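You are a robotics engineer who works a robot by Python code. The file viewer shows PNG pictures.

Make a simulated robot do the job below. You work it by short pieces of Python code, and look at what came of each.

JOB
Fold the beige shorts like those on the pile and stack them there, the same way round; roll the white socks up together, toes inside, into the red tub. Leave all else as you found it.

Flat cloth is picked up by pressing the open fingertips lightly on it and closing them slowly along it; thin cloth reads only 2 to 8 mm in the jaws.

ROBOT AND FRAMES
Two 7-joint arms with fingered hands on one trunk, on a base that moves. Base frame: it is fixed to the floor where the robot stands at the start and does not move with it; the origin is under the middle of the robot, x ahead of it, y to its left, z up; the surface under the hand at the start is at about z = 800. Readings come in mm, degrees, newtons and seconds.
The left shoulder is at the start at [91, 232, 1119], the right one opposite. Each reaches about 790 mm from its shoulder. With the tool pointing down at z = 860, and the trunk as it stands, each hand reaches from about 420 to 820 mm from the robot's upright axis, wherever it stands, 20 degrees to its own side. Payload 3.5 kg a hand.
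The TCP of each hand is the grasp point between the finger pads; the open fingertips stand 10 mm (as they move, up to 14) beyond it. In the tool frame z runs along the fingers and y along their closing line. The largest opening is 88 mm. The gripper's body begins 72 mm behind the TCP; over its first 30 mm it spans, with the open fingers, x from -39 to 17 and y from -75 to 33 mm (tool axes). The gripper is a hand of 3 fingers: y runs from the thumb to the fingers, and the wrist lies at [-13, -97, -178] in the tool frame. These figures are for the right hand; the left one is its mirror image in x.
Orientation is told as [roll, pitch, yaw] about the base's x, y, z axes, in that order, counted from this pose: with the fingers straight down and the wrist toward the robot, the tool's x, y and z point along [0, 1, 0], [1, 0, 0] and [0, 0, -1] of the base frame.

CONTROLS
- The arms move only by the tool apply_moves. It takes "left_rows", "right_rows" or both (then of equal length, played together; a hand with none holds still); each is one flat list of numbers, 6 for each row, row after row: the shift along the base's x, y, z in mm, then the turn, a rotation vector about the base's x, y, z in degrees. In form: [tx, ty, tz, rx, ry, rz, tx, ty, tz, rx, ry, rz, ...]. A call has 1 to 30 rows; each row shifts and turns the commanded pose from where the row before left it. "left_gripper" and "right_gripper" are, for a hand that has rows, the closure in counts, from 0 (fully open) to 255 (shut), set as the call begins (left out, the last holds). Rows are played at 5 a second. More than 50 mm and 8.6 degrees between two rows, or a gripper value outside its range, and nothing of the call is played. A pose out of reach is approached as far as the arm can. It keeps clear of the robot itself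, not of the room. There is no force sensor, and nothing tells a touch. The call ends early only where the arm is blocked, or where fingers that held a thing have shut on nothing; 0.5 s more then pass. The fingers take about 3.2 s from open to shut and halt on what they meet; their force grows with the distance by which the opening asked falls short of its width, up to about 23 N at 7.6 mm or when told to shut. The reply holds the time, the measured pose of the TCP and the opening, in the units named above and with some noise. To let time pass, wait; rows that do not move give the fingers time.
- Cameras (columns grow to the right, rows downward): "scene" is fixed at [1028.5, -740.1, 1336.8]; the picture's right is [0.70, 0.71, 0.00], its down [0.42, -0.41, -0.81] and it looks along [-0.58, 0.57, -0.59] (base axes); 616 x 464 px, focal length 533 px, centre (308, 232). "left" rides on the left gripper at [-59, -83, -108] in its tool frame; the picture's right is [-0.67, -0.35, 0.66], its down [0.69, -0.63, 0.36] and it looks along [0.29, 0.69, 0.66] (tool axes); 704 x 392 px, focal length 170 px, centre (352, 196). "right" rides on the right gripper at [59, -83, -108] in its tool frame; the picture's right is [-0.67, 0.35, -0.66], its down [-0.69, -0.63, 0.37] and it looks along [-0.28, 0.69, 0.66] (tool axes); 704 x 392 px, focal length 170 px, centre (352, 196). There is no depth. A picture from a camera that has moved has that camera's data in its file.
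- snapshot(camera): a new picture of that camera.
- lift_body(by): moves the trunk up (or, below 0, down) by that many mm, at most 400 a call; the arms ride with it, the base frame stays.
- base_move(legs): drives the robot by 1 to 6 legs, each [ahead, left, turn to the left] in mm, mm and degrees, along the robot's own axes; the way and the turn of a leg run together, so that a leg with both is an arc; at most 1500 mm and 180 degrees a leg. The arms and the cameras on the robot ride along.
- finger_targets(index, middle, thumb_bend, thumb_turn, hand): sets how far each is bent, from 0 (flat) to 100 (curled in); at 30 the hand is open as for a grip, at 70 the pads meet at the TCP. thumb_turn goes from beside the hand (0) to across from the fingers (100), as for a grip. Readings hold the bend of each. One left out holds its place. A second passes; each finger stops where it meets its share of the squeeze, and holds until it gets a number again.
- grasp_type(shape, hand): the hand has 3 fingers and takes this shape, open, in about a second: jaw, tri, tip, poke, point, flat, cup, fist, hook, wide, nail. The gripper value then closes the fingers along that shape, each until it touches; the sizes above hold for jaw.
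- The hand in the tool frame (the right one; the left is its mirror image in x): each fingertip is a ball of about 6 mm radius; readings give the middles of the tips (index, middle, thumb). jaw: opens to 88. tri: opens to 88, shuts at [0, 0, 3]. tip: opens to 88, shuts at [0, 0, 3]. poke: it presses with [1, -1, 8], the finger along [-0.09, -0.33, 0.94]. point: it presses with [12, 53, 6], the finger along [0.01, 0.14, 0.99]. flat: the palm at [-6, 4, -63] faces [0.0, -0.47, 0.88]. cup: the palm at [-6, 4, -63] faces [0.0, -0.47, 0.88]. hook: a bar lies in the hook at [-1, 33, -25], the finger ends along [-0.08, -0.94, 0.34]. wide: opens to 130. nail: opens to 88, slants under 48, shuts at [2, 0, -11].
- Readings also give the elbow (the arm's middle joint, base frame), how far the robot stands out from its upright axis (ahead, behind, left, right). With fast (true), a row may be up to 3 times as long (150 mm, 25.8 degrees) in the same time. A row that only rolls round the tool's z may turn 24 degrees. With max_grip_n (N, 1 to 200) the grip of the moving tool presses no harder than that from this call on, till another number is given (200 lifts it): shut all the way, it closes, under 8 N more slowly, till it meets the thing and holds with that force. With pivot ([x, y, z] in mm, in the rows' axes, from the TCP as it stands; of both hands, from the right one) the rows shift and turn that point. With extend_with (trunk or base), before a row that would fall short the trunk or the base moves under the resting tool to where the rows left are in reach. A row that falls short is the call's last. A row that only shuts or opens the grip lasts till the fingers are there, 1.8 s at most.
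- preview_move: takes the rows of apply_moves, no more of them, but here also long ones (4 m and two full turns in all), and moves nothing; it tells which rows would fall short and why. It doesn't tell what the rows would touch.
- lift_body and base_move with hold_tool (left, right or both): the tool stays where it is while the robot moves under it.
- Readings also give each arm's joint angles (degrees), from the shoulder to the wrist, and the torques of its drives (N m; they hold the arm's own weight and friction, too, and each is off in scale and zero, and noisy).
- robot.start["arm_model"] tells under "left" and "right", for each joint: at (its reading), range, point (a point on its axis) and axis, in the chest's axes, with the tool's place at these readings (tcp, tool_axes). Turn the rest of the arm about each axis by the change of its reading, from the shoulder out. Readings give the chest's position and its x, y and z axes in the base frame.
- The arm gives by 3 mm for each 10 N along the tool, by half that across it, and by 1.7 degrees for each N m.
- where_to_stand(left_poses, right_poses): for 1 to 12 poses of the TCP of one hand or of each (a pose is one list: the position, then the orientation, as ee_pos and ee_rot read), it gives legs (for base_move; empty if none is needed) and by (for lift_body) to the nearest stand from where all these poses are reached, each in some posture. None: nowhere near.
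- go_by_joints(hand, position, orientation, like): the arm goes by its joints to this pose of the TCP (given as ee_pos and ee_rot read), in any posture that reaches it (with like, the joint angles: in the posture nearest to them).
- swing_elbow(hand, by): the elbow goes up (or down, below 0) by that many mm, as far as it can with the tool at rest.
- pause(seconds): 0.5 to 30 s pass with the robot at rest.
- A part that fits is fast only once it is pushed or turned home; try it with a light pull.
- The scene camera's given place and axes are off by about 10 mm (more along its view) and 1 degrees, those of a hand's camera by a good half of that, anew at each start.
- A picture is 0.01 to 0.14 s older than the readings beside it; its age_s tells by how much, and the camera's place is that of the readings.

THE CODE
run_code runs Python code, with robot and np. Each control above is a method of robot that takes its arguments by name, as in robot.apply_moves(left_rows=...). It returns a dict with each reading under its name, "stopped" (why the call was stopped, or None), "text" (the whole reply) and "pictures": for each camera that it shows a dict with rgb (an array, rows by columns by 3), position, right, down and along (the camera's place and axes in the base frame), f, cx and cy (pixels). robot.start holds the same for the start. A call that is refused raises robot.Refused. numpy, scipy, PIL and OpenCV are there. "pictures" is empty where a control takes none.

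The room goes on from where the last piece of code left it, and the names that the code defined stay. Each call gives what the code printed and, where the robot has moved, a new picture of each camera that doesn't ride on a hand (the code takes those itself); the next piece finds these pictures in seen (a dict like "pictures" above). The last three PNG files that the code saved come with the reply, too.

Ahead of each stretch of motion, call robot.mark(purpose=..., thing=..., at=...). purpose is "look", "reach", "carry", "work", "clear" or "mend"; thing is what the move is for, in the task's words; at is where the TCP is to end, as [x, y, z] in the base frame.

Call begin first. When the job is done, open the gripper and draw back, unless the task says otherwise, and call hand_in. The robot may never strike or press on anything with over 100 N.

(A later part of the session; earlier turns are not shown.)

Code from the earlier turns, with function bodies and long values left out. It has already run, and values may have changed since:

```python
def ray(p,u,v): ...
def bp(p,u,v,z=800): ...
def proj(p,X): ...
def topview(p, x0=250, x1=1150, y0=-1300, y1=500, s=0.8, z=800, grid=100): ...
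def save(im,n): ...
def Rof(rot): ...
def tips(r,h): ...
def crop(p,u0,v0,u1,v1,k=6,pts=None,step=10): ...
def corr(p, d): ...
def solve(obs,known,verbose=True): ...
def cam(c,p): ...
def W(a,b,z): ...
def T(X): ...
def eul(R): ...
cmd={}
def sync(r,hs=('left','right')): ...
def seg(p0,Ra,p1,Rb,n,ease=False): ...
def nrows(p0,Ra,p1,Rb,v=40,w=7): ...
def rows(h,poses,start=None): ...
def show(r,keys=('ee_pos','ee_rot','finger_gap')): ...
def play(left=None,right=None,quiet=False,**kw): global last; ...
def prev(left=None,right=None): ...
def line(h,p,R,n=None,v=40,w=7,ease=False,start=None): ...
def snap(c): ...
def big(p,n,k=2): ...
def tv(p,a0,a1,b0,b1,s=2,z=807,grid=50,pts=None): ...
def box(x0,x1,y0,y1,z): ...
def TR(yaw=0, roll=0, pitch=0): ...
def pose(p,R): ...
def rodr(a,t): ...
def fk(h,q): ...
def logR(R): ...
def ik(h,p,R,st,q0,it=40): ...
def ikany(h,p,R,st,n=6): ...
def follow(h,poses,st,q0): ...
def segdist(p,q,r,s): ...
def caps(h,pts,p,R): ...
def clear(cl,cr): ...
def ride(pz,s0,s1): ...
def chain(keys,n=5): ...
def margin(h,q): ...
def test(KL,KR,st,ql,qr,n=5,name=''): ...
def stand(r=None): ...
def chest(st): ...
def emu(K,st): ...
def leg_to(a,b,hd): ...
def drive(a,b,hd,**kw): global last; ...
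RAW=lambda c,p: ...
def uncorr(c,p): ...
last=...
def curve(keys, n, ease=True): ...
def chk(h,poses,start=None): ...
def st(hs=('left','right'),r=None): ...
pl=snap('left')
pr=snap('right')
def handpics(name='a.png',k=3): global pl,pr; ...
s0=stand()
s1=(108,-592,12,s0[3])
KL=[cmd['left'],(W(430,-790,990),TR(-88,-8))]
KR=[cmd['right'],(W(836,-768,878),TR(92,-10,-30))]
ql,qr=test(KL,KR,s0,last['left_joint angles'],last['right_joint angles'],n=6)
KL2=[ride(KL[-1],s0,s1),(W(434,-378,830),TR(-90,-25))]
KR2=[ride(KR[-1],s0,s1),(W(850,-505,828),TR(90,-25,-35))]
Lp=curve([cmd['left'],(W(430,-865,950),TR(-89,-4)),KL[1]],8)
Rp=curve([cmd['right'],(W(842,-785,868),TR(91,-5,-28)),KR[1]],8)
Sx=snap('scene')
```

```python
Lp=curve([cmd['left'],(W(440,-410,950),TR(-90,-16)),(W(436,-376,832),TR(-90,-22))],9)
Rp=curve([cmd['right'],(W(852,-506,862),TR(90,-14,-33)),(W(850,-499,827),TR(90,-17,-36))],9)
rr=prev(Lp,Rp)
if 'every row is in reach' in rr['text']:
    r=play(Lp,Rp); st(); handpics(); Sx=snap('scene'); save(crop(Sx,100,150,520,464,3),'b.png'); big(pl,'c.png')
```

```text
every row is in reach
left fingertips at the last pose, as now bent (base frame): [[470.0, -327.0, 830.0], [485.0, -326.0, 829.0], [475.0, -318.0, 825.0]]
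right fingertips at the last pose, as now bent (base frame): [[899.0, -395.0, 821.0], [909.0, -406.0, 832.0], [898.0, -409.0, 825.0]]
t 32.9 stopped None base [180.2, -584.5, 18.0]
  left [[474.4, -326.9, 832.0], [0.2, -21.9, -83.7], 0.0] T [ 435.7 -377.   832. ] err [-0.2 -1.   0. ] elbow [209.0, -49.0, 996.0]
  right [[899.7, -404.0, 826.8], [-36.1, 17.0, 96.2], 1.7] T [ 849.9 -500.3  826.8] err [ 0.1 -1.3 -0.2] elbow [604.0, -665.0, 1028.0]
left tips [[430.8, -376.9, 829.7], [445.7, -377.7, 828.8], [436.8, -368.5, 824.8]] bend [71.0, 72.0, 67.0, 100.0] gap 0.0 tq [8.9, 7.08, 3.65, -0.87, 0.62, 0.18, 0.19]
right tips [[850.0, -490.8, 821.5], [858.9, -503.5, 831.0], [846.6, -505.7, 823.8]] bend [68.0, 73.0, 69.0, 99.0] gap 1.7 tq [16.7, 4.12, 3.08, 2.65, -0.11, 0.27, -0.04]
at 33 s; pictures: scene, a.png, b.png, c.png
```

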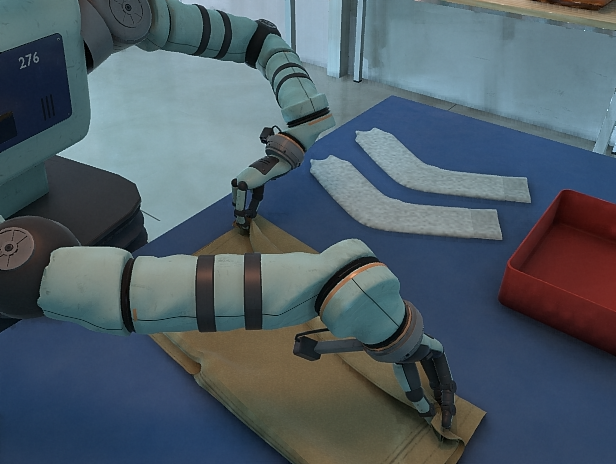

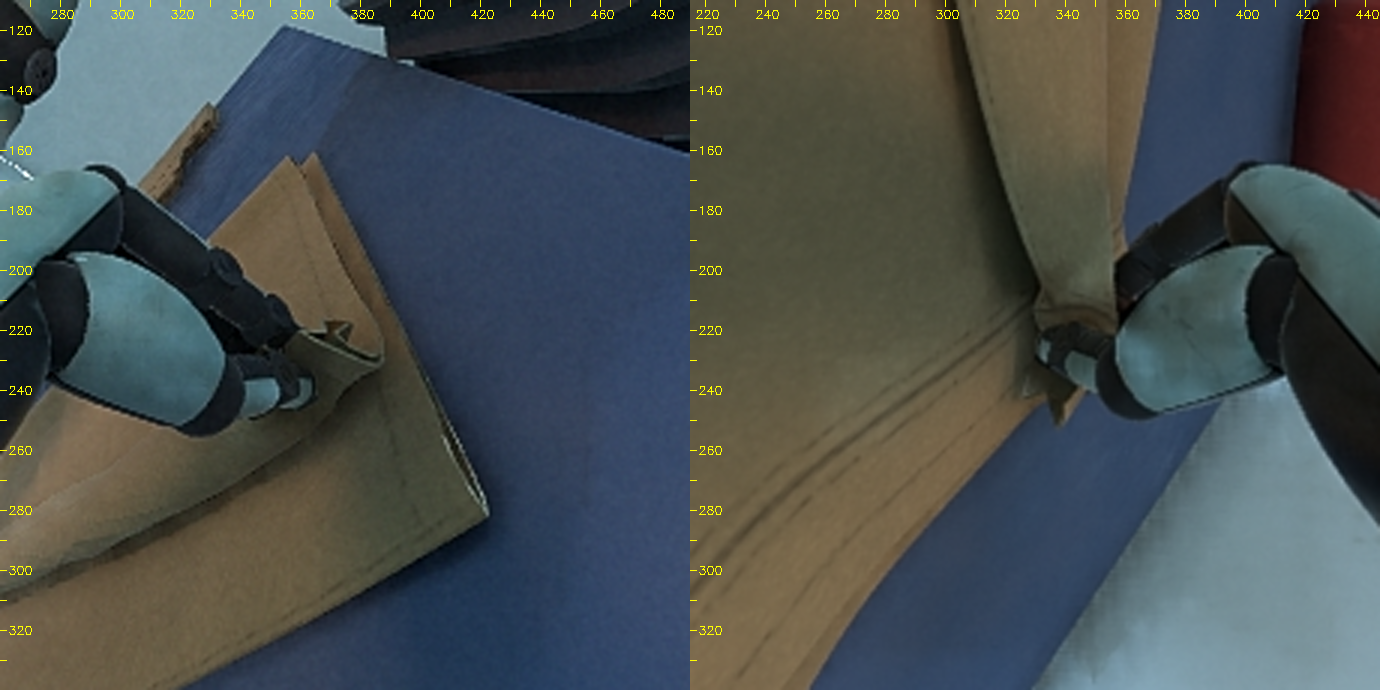

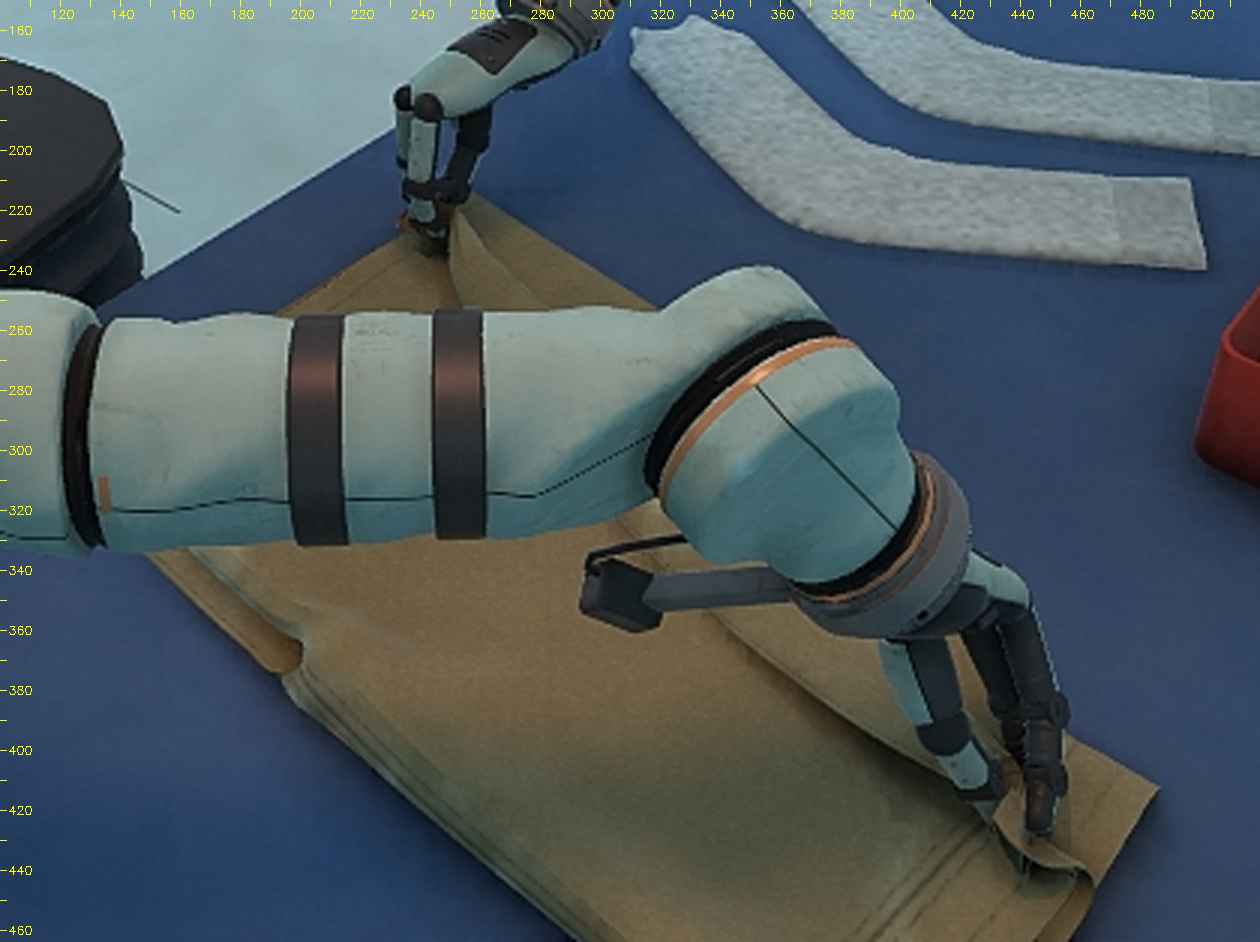

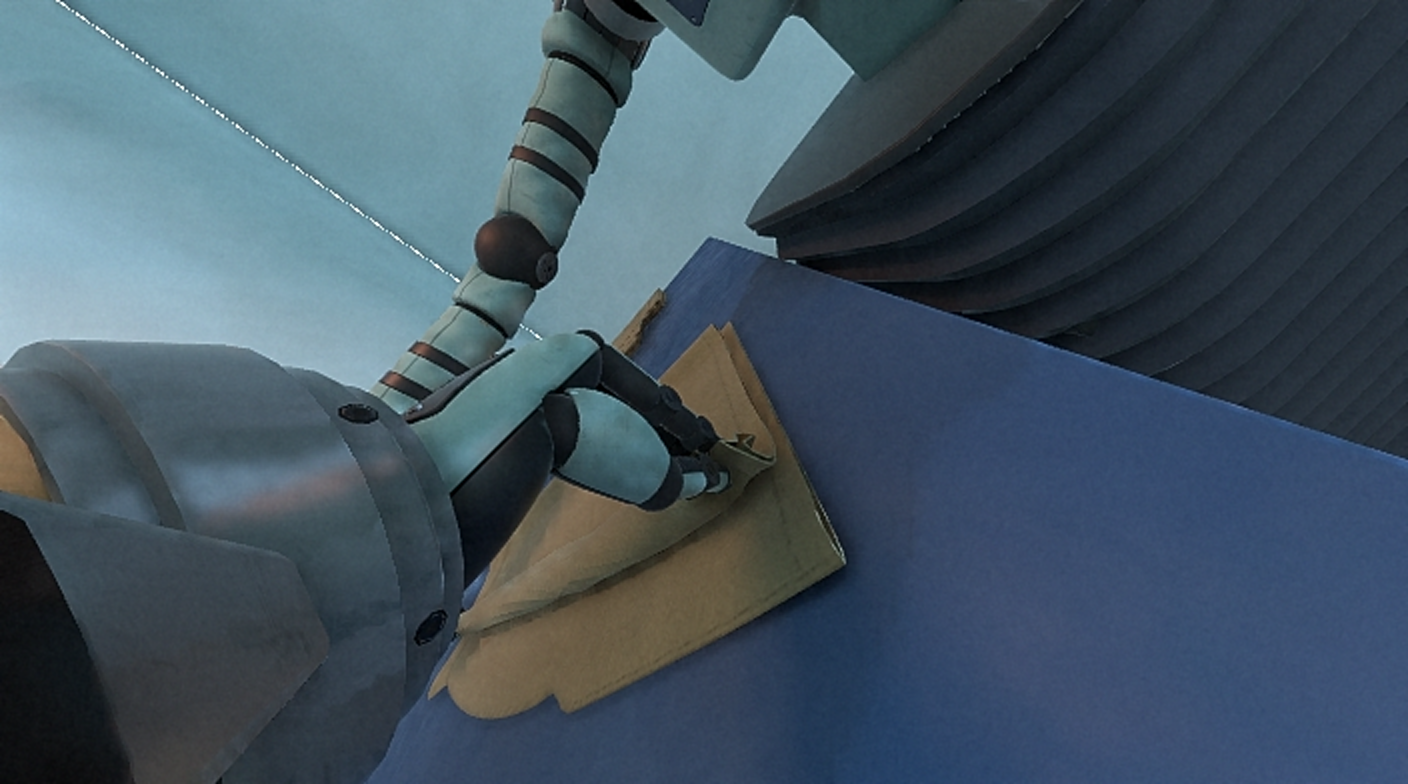

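```python
r=play(line('left',W(429,-372,830),TR(-90,-20),n=2),line('right',W(845,-498,827),TR(90,-15,-36),n=2))
robot.mark(purpose='clear',thing='let go of the folded-over edge of the beige shorts',at=[float(x) for x in W(440,-300,880)])
r=play(line('left',W(430,-358,828),TR(-90,-4),n=7),line('right',W(843,-484,828),TR(90,0,-34),n=7),left_gripper=130,right_gripper=130); st()
Sx=snap('scene'); save(crop(Sx,100,150,520,464,3),'b.png'); handpics()
```

```text
t 33.8 stopped None base [180.2, -584.5, 18.0]
  left [[467.2, -324.0, 829.8], [0.2, -19.8, -83.7], 0.0] T [ 428.8 -373.3  829.8] err [-0.  -1.3 -0.2] elbow [204.0, -47.0, 1002.0]
  right [[894.5, -404.4, 826.9], [-36.1, 14.8, 96.2], 1.7] T [ 844.7 -500.1  826.9] err [-0.  -2.1 -0.1] elbow [607.0, -681.0, 1020.0]
t 35.7 stopped None base [180.2, -584.5, 18.0]
  left [[466.8, -309.5, 827.6], [0.1, -4.2, -83.7], 43.2] T [ 430.  -358.9  827.6] err [ 0.1 -0.8 -0.4] elbow [227.0, -41.0, 1031.0]
  right [[891.8, -390.7, 827.8], [-34.2, 0.0, 96.3], 43.7] T [ 843.5 -486.2  827.8] err [ 0.8 -2.1 -0.2] elbow [606.0, -701.0, 1000.0]
left tips [[424.8, -386.3, 827.2], [439.4, -386.9, 826.5], [429.6, -331.2, 822.2]] bend [50.0, 50.0, 52.0, 100.0] gap 43.2 tq [9.3, 7.41, 3.52, -1.07, 0.39, 0.31, 0.15]
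right tips [[840.8, -459.6, 823.1], [852.1, -457.8, 829.6], [845.9, -515.7, 825.4]] bend [51.0, 50.0, 50.0, 100.0] gap 43.7 tq [16.55, 3.28, 3.89, 3.63, 0.24, 0.52, -0.03]
at 36 s; pictures: scene, b.png, a.png
```

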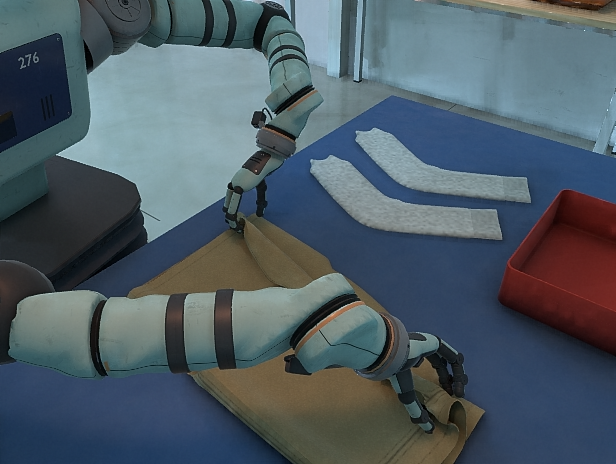

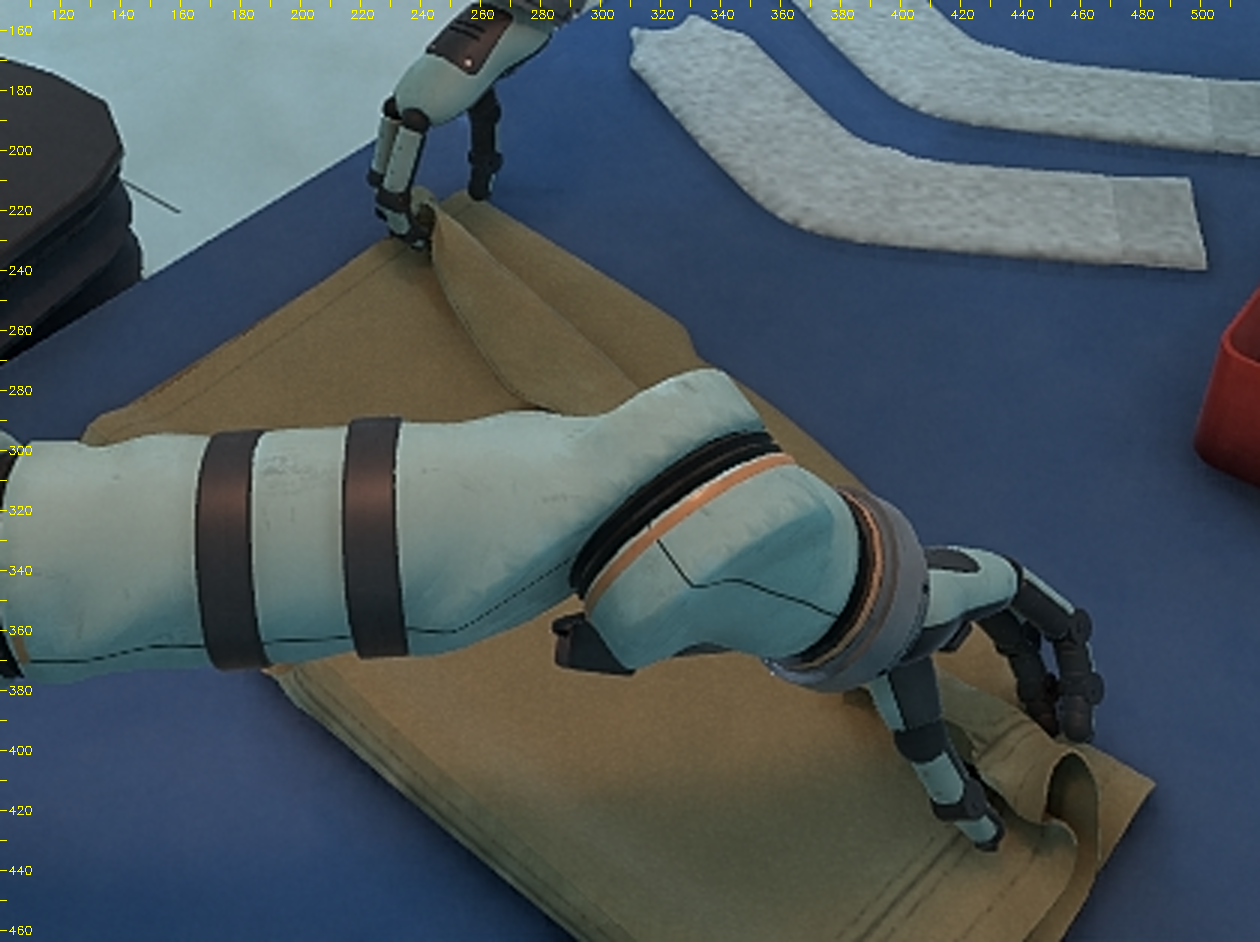

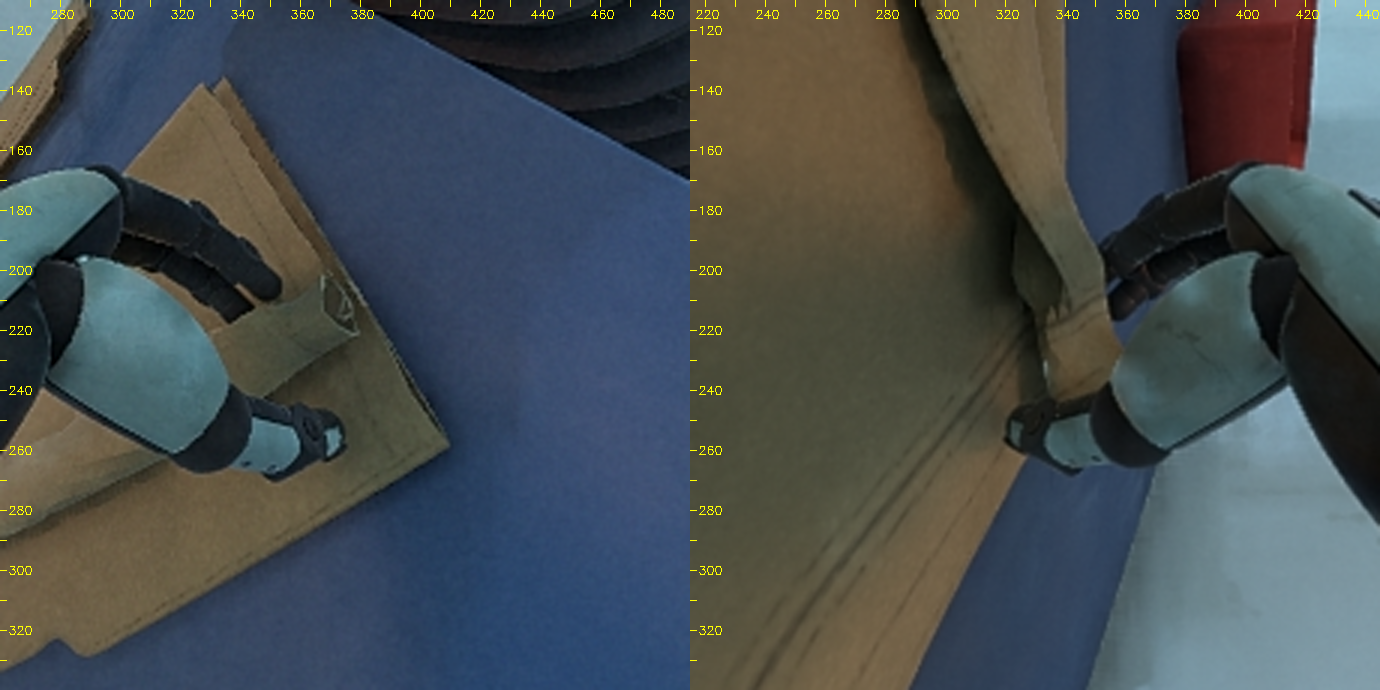

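```python
robot.mark(purpose='work',thing='brush the turned-back edge of the beige shorts open',at=[float(x) for x in W(430,-295,824)])
Lp=line('left',W(430,-295,824),TR(-90,4),n=8); Rp=line('right',W(843,-420,824),TR(90,6,-36),n=8)
rr=prev(Lp,Rp)
if 'every row is in reach' in rr['text']:
    r=play(Lp,Rp); st()
    Sx=snap('scene'); save(crop(Sx,100,150,520,464,3),'b.png'); handpics(); big(pl,'c.png')
```

```text
every row is in reach
left fingertips at the last pose, as now bent (base frame): [[458.0, -275.0, 819.0], [471.0, -274.0, 819.0], [456.0, -219.0, 823.0]]
right fingertips at the last pose, as now bent (base frame): [[879.0, -299.0, 821.0], [890.0, -297.0, 830.0], [889.0, -354.0, 818.0]]
t 37.9 stopped None base [180.2, -584.5, 18.0]
  left [[459.3, -246.8, 823.9], [0.1, 3.9, -83.7], 43.2] T [ 429.4 -295.7  823.9] err [-0.5 -0.8 -0.1] elbow [208.0, -33.0, 1059.0]
  right [[885.8, -324.7, 822.9], [-36.0, -5.9, 96.4], 43.7] T [ 844.8 -419.9  822.9] err [ 1.8  0.3 -1.1] elbow [580.0, -623.0, 1025.0]
left tips [[424.0, -323.9, 817.9], [438.8, -323.3, 818.8], [429.0, -267.5, 822.4]] bend [50.0, 50.0, 52.0, 100.0] gap 43.2 tq [9.81, 7.04, 4.25, -1.56, 0.49, 0.19, 0.12]
right tips [[842.2, -393.0, 820.9], [853.3, -391.9, 827.9], [847.3, -449.0, 817.6]] bend [51.0, 50.0, 50.0, 100.0] gap 43.7 tq [17.59, 2.89, 1.51, 4.17, 0.2, 0.42, 0.03]
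at 38 s; pictures: scene, b.png, a.png, c.png
```

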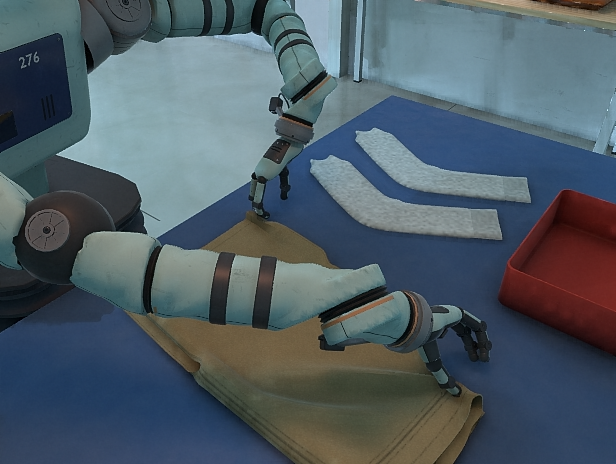

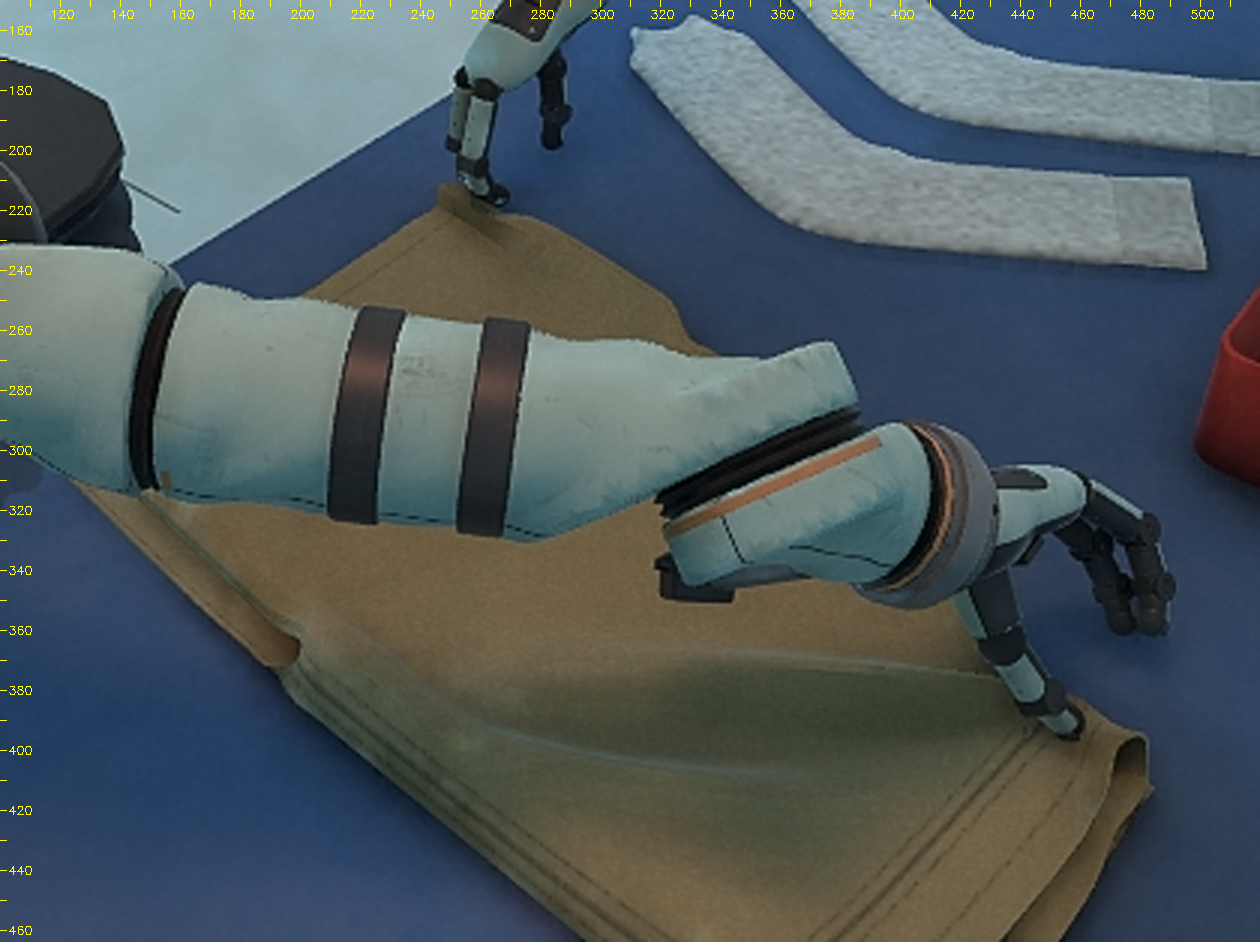

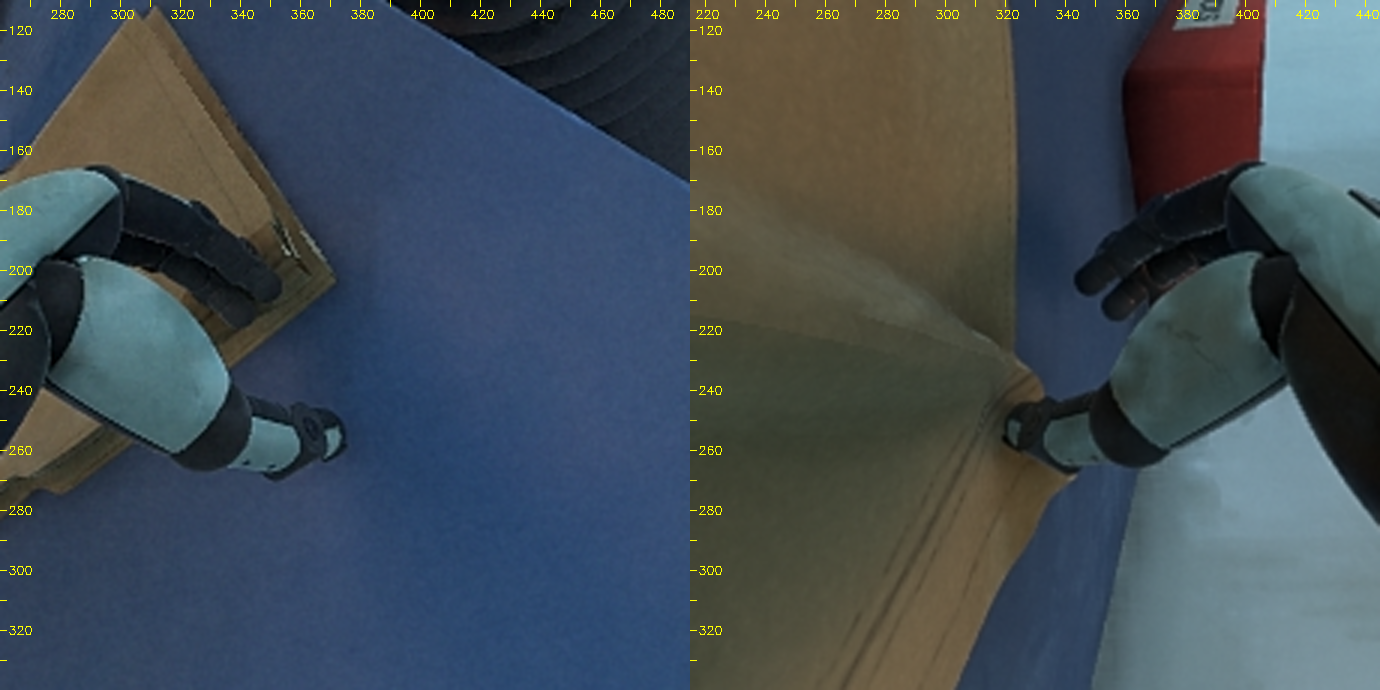

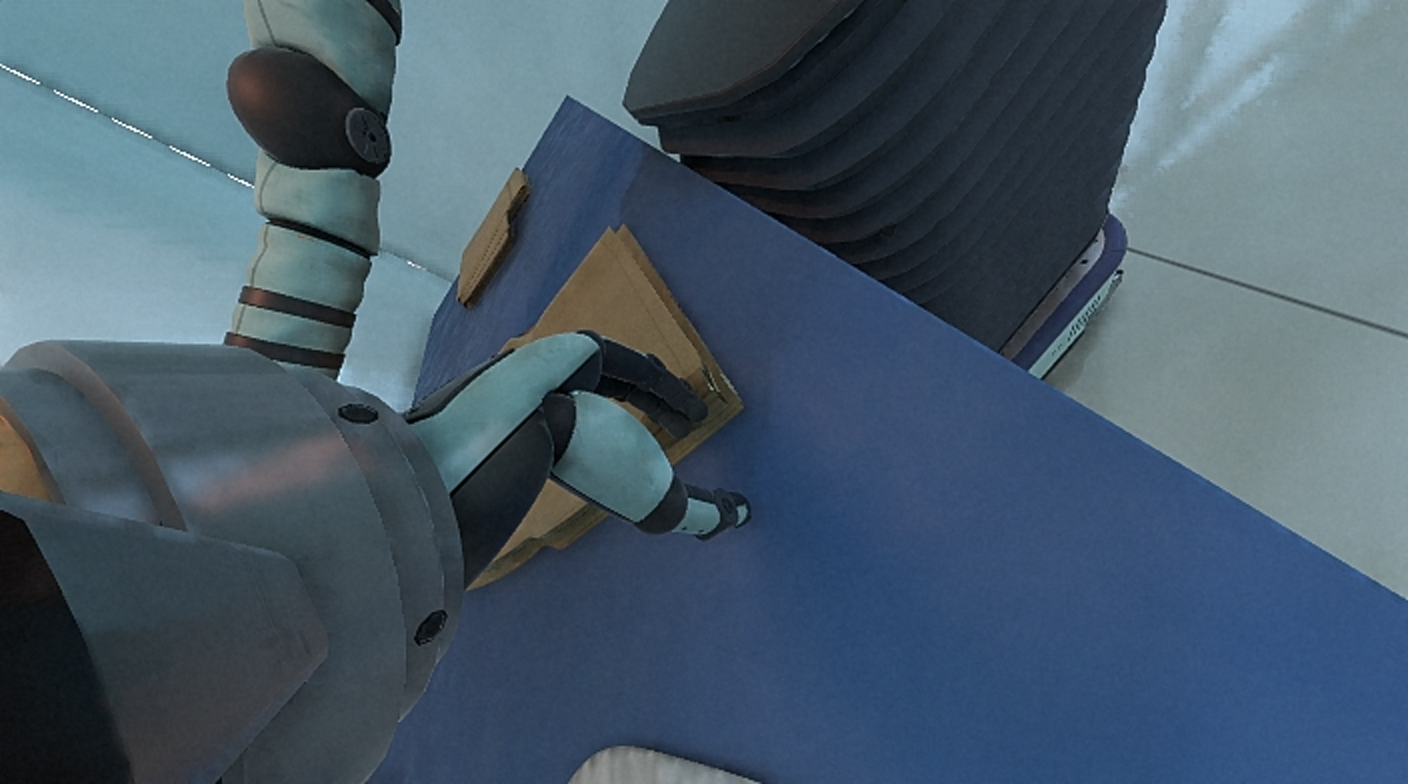

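```python
s0=stand(); s1=(132,-540,0,s0[3])
gL=(W(840,-465,900),TR(0,-20,0)); gR=(W(840,-610,900),TR(0,20,0))
tL=ride(gL,s1,s0); tR=ride(gR,s1,s0); print(T(tL[0]),T(tR[0]))
Lp=curve([cmd['left'],(W(430,-290,950),TR(-85,0)),(W(620,-360,960),TR(-30,-10)),tL],22)
Rp=curve([cmd['right'],(W(838,-420,900),TR(88,6,-36)),(W(835,-460,930),TR(40,15,-15)),tR],22)
print(chk('left',Lp),chk('right',Rp))
fl=follow('left',Lp,s0,last['left_joint angles']); fr=follow('right',Rp,s0,last['right_joint angles'])
for k in range(0,22,3): print(k,fl[k][0].round(),round(fl[k][1]),fr[k][0].round(),round(fr[k][1]),round(clear(caps('left',fl[k][2],*Lp[k]),caps('right',fr[k][2],*Rp[k]))))
r=prev(Lp+emu([(W(865,-465,812),gL[1])],s1),Rp+emu([(W(865,-610,812),gR[1])],s1))
```

```text
[ 793.02 -383.76  900.01] [ 822.43 -525.75  900.01]
(22, np.float64(27.1), np.float64(7.2)) (22, np.float64(8.5), np.float64(6.6))
0 [ 45.  81. -45. 122. 128. -73. -40.] 0 [ 84.   6. -37.  20.  84. -38. -70.] 0 294
3 [ 48.  84. -43. 122. 132. -73. -36.] 0 [ 82.  11. -41.  32.  78. -41. -53.] 0 294
6 [ 53.  83. -43. 120. 133. -71. -25.] 0 [ 81.  15. -43.  42.  72. -43. -33.] 0 264
9 [ 61.  78. -46. 115. 126. -66.  -7.] 0 [ 79.  19. -42.  50.  65. -48.  -8.] 0 204
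12 [ 70.  70. -52. 107. 111. -61.  17.] 0 [ 77.  21. -38.  57.  60. -55.  18.] 0 141
15 [ 77.  59. -58.  95.  95. -59.  43.] 0 [ 75.  23. -35.  61.  58. -64.  39.] 0 108
18 [ 82.  48. -62.  79.  85. -60.  61.] 0 [ 74.  24. -31.  62.  61. -73.  55.] 0 83
21 [ 85.  38. -63.  63.  81. -60.  70.] 0 [ 73.  24. -29.  62.  64. -79.  63.] 0 58
every row is in reach
left fingertips at the last pose, as now bent (base frame): [[882.0, -285.0, 810.0], [878.0, -272.0, 806.0], [827.0, -298.0, 809.0]]
right fingertips at the last pose, as now bent (base frame): [[923.0, -412.0, 811.0], [928.0, -424.0, 806.0], [871.0, -433.0, 809.0]]
at 38 s; pictures: scene
```

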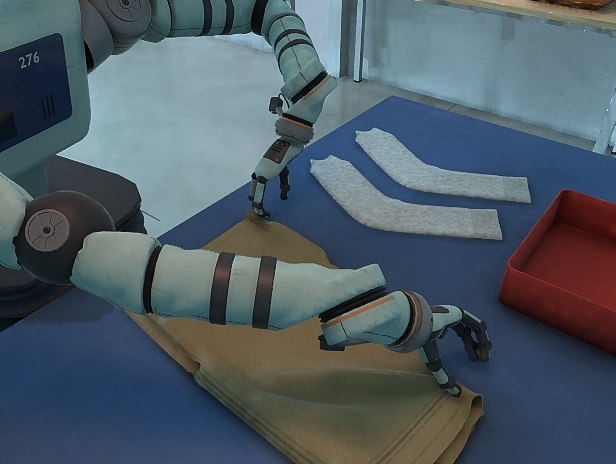

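```python
robot.mark(purpose='reach',thing='waistband of the half-folded beige shorts',at=[float(x) for x in W(865,-465,812)])
r=play(Lp,Rp)
pa_l=snap('left'); pa_r=snap('right')
r=drive(130,-540,0)
Sx=snap('scene'); pl=snap('left'); pr=snap('right')
save(tv(Sx,330,950,-750,-250,1.8,z=810),'a.png'); big(pl,'b.png'); big(pr,'c.png')
```

```text
t 43.4 stopped None base [180.2, -584.5, 18.0]
  left [[830.2, -296.3, 899.3], [-20.1, -0.2, 17.9], 43.2] T [ 792.7 -385.6  899.3] err [-0.1 -1.9 -0.7] elbow [438.0, -168.0, 1067.0]
  right [[875.6, -433.3, 899.6], [19.9, -0.3, 18.0], 43.2] T [ 822.8 -526.8  899.6] err [ 0.4 -1.  -0.4] elbow [614.0, -742.0, 997.0]
leg [ 21.2  59.  -11.7]
t 45.0 stopped None base [186.1, -522.3, 6.4]
  left [[883.3, -371.6, 898.8], [-20.1, -0.2, 6.2], 43.2] T [ 837.2 -466.3  898.8] err [0. 0. 0.] elbow [524.0, -167.0, 1067.0]
  right [[900.1, -514.8, 899.4], [19.9, -0.2, 6.3], 43.2] T [ 838.2 -610.5  899.4] err [0. 0. 0.] elbow [581.0, -765.0, 997.0]
stand [ 127.7 -539.6    0.1   -1.3]
at 45 s; pictures: scene, a.png, b.png, c.png
```

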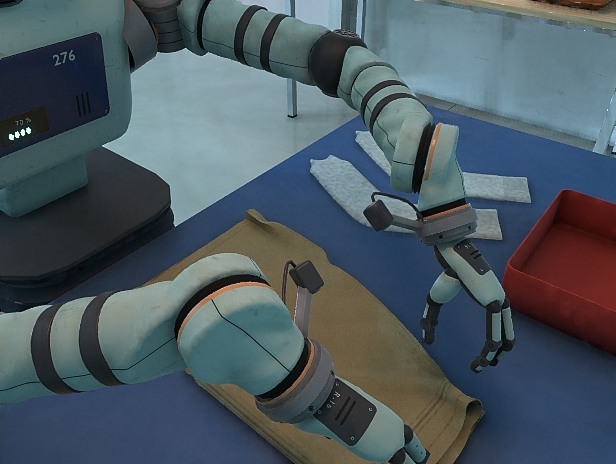

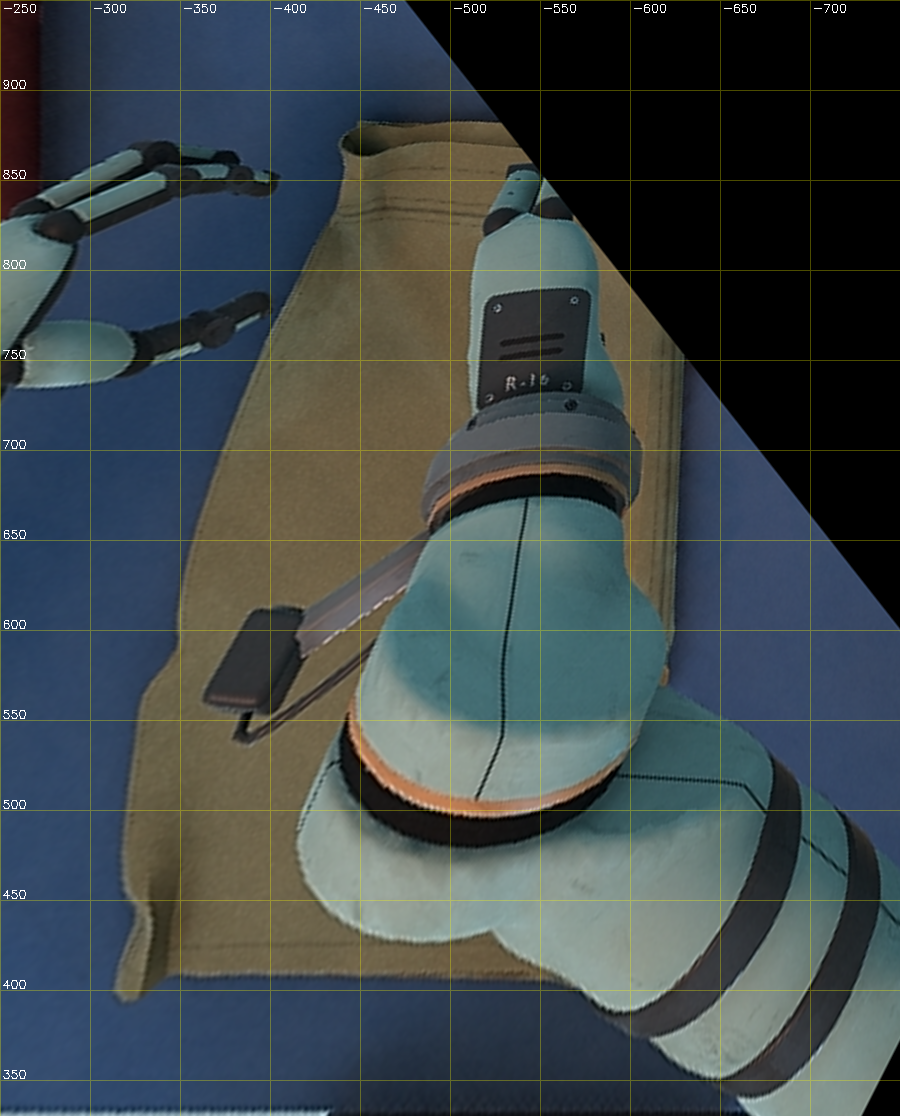

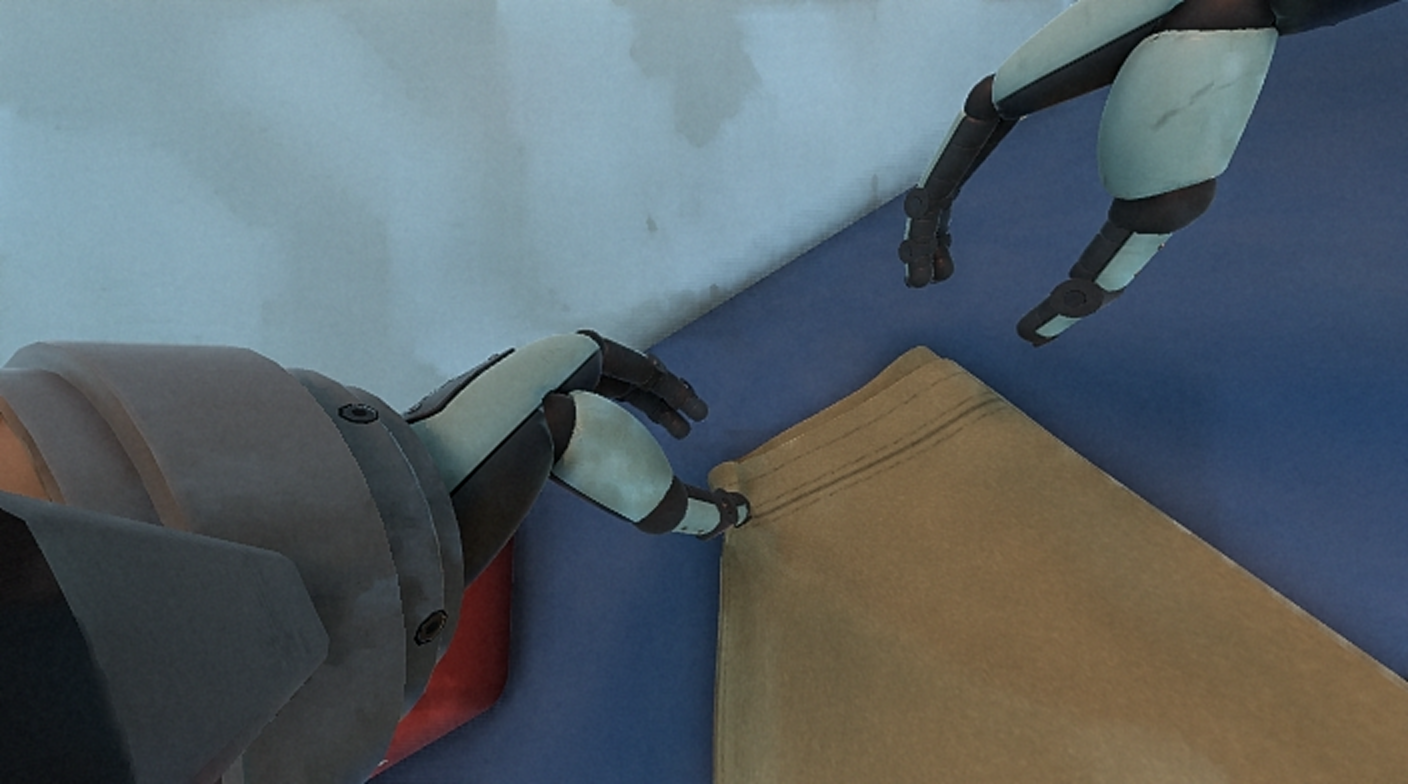

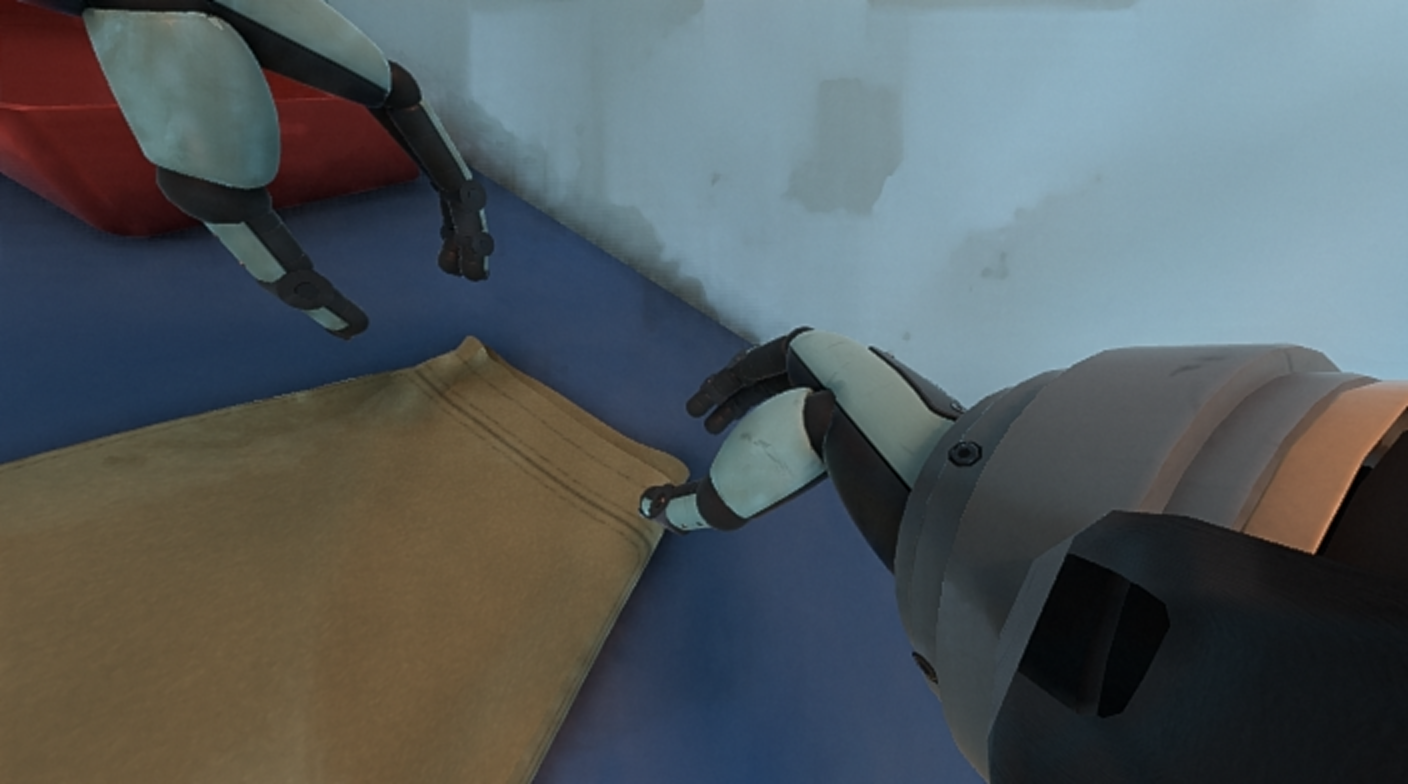

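```python
a=tv(pl,760,930,-680,-400,4,z=812,grid=20); b=tv(pr,760,930,-680,-400,4,z=812,grid=20)
save(a,'a.png'); save(b,'b.png'); save(crop(Sx,400,350,520,464,8),'c.png')
```

```text
at 45 s; pictures: a.png, b.png, c.png
```

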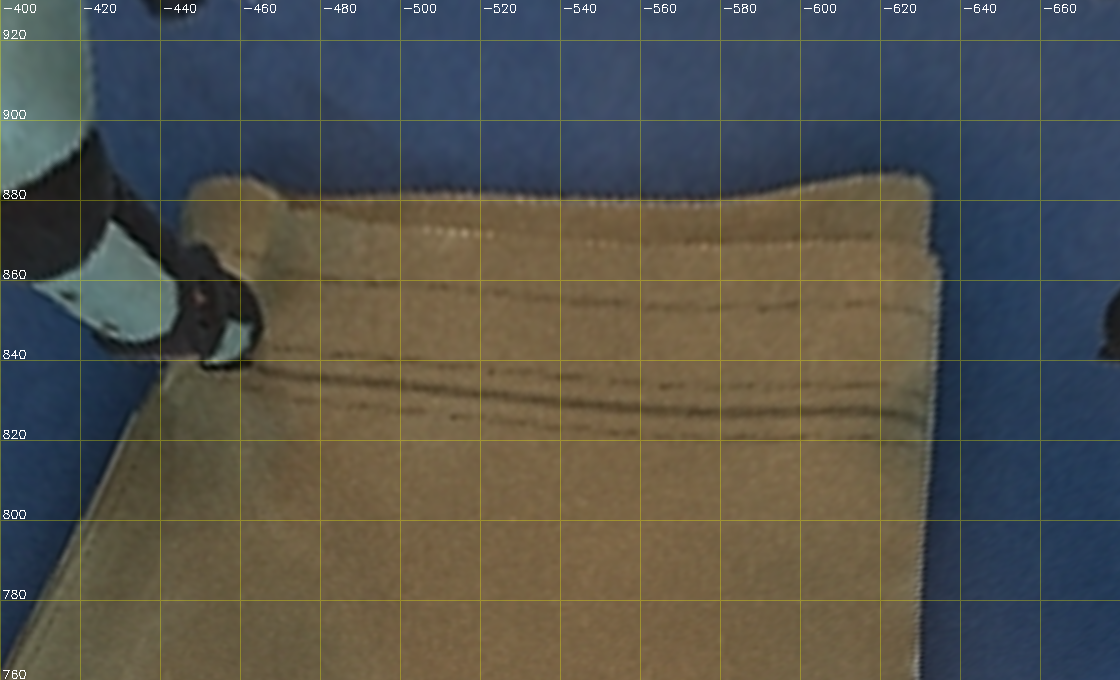

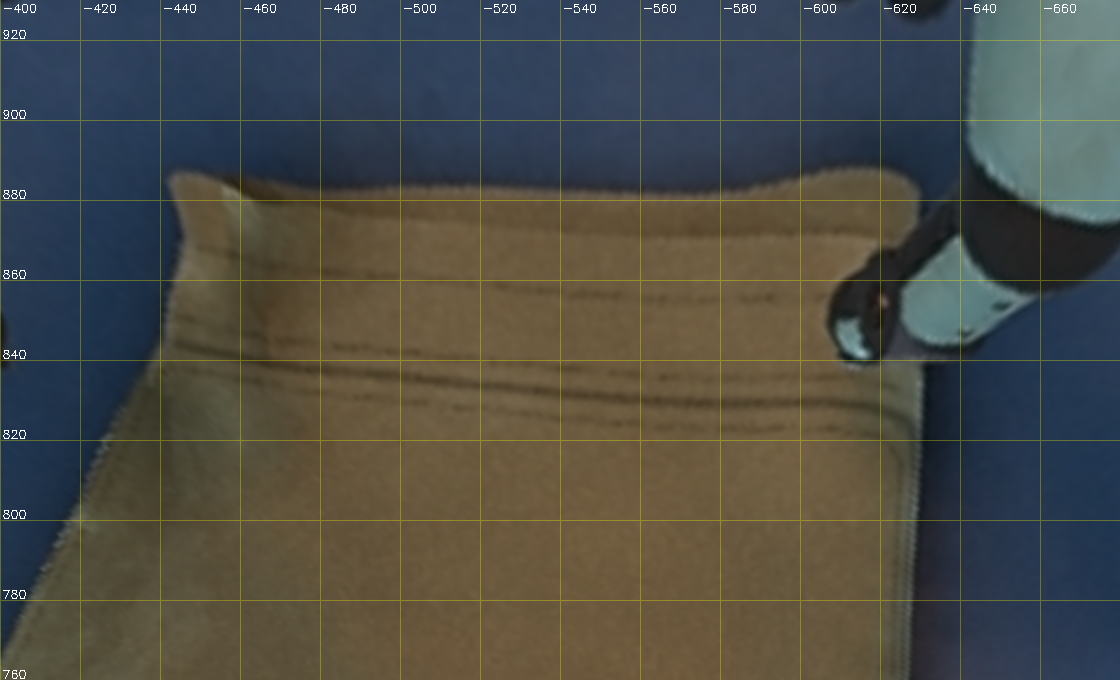

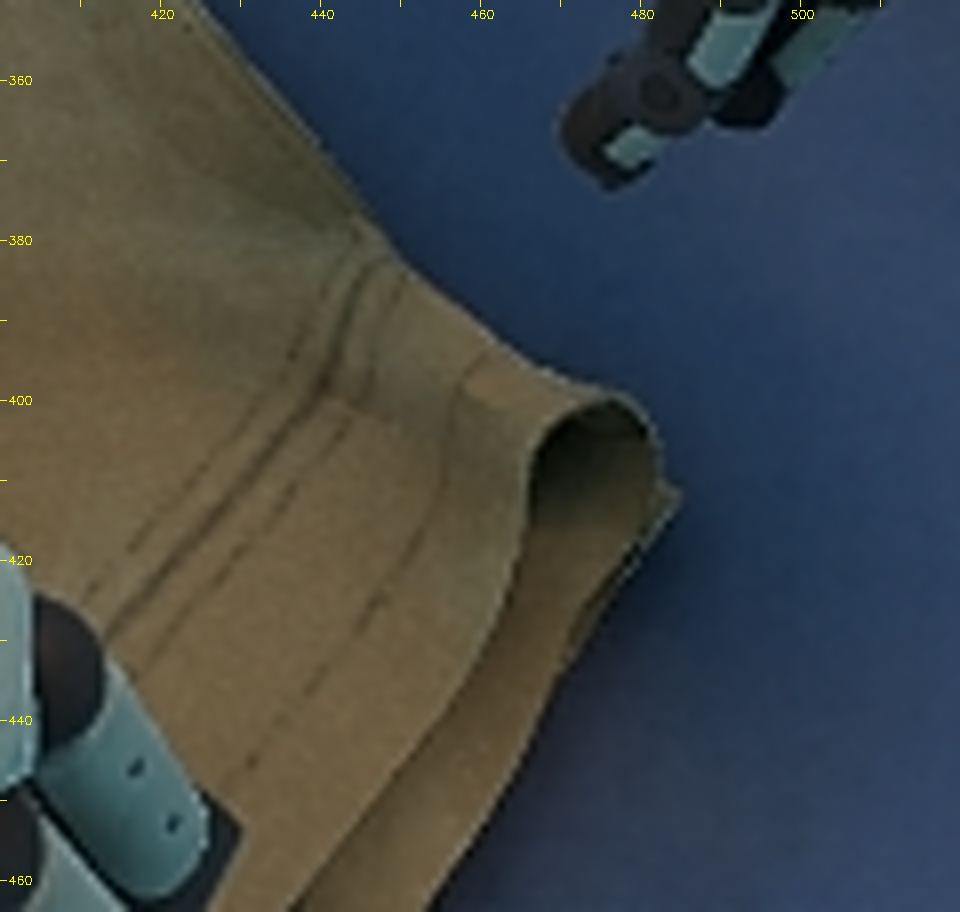

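```python
GL=(W(862,-473,815),TR(0,-18,4)); GR=(W(861,-605,815),TR(0,18,4))
Lp=curve([cmd['left'],(W(862,-472,865),GL[1]),GL],8); Rp=curve([cmd['right'],(W(861,-606,865),GR[1]),GR],8)
for h,g in (('left',GL),('right',GR)): print(ik(h,*g,stand(),last[h+'_joint angles'])[:2])
rr=prev(Lp+[(GL[0]-[0,0,4],GL[1])],Rp+[(GR[0]-[0,0,4],GR[1])])
if 'every row is in reach' in rr['text']:
    r=play(Lp,Rp,left_gripper=105,right_gripper=105); st(); handpics()
    print(r['trunk travel left (down, up)'],r['left_joint angles'],r['right_joint angles'])
```

```text
(array([ 84.71,  20.06, -61.37,  29.88,  87.52, -52.08,  44.11]), np.float64(0.11783102564786938))
(array([ 78.9 ,  15.39, -32.34,  31.21,  64.23, -61.01,  42.59]), np.float64(0.07159243365928783))
every row is in reach
left fingertips at the last pose, as now bent (base frame): [[936.0, -379.0, 808.0], [935.0, -366.0, 804.0], [880.0, -379.0, 811.0]]
right fingertips at the last pose, as now bent (base frame): [[948.0, -499.0, 808.0], [950.0, -512.0, 804.0], [894.0, -511.0, 810.0]]
t 47.3 stopped None base [186.1, -522.3, 6.4]
  left [[909.5, -376.2, 815.4], [-18.0, 3.7, 5.0], 52.6] T [ 862.7 -473.7  815.4] err [ 0.8 -0.6  0.4] elbow [538.0, -249.0, 1036.0]
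  right [[922.9, -507.3, 816.0], [17.9, 3.8, 7.7], 51.1] T [ 861.7 -605.5  816. ] err [ 0.7 -0.4  1. ] elbow [583.0, -708.0, 1006.0]
left tips [[894.9, -480.5, 810.2], [894.7, -466.1, 807.8], [831.1, -473.9, 814.1]] bend [46.0, 46.0, 46.0, 100.0] gap 52.6 tq [16.38, 3.86, 1.45, -1.45, 0.22, 0.05, 0.1]
right tips [[892.4, -598.6, 812.8], [891.4, -612.1, 808.3], [828.6, -605.9, 815.1]] bend [47.0, 47.0, 46.0, 99.0] gap 51.1 tq [15.89, 3.29, 2.17, 3.9, 0.04, 0.23, 0.0]
[-182.0, 272.0] [84.7, 20.2, -60.4, 31.3, 85.9, -52.7, 45.3] [77.7, 16.7, -31.8, 35.0, 63.5, -63.1, 44.6]
at 47 s; pictures: scene, a.png
```

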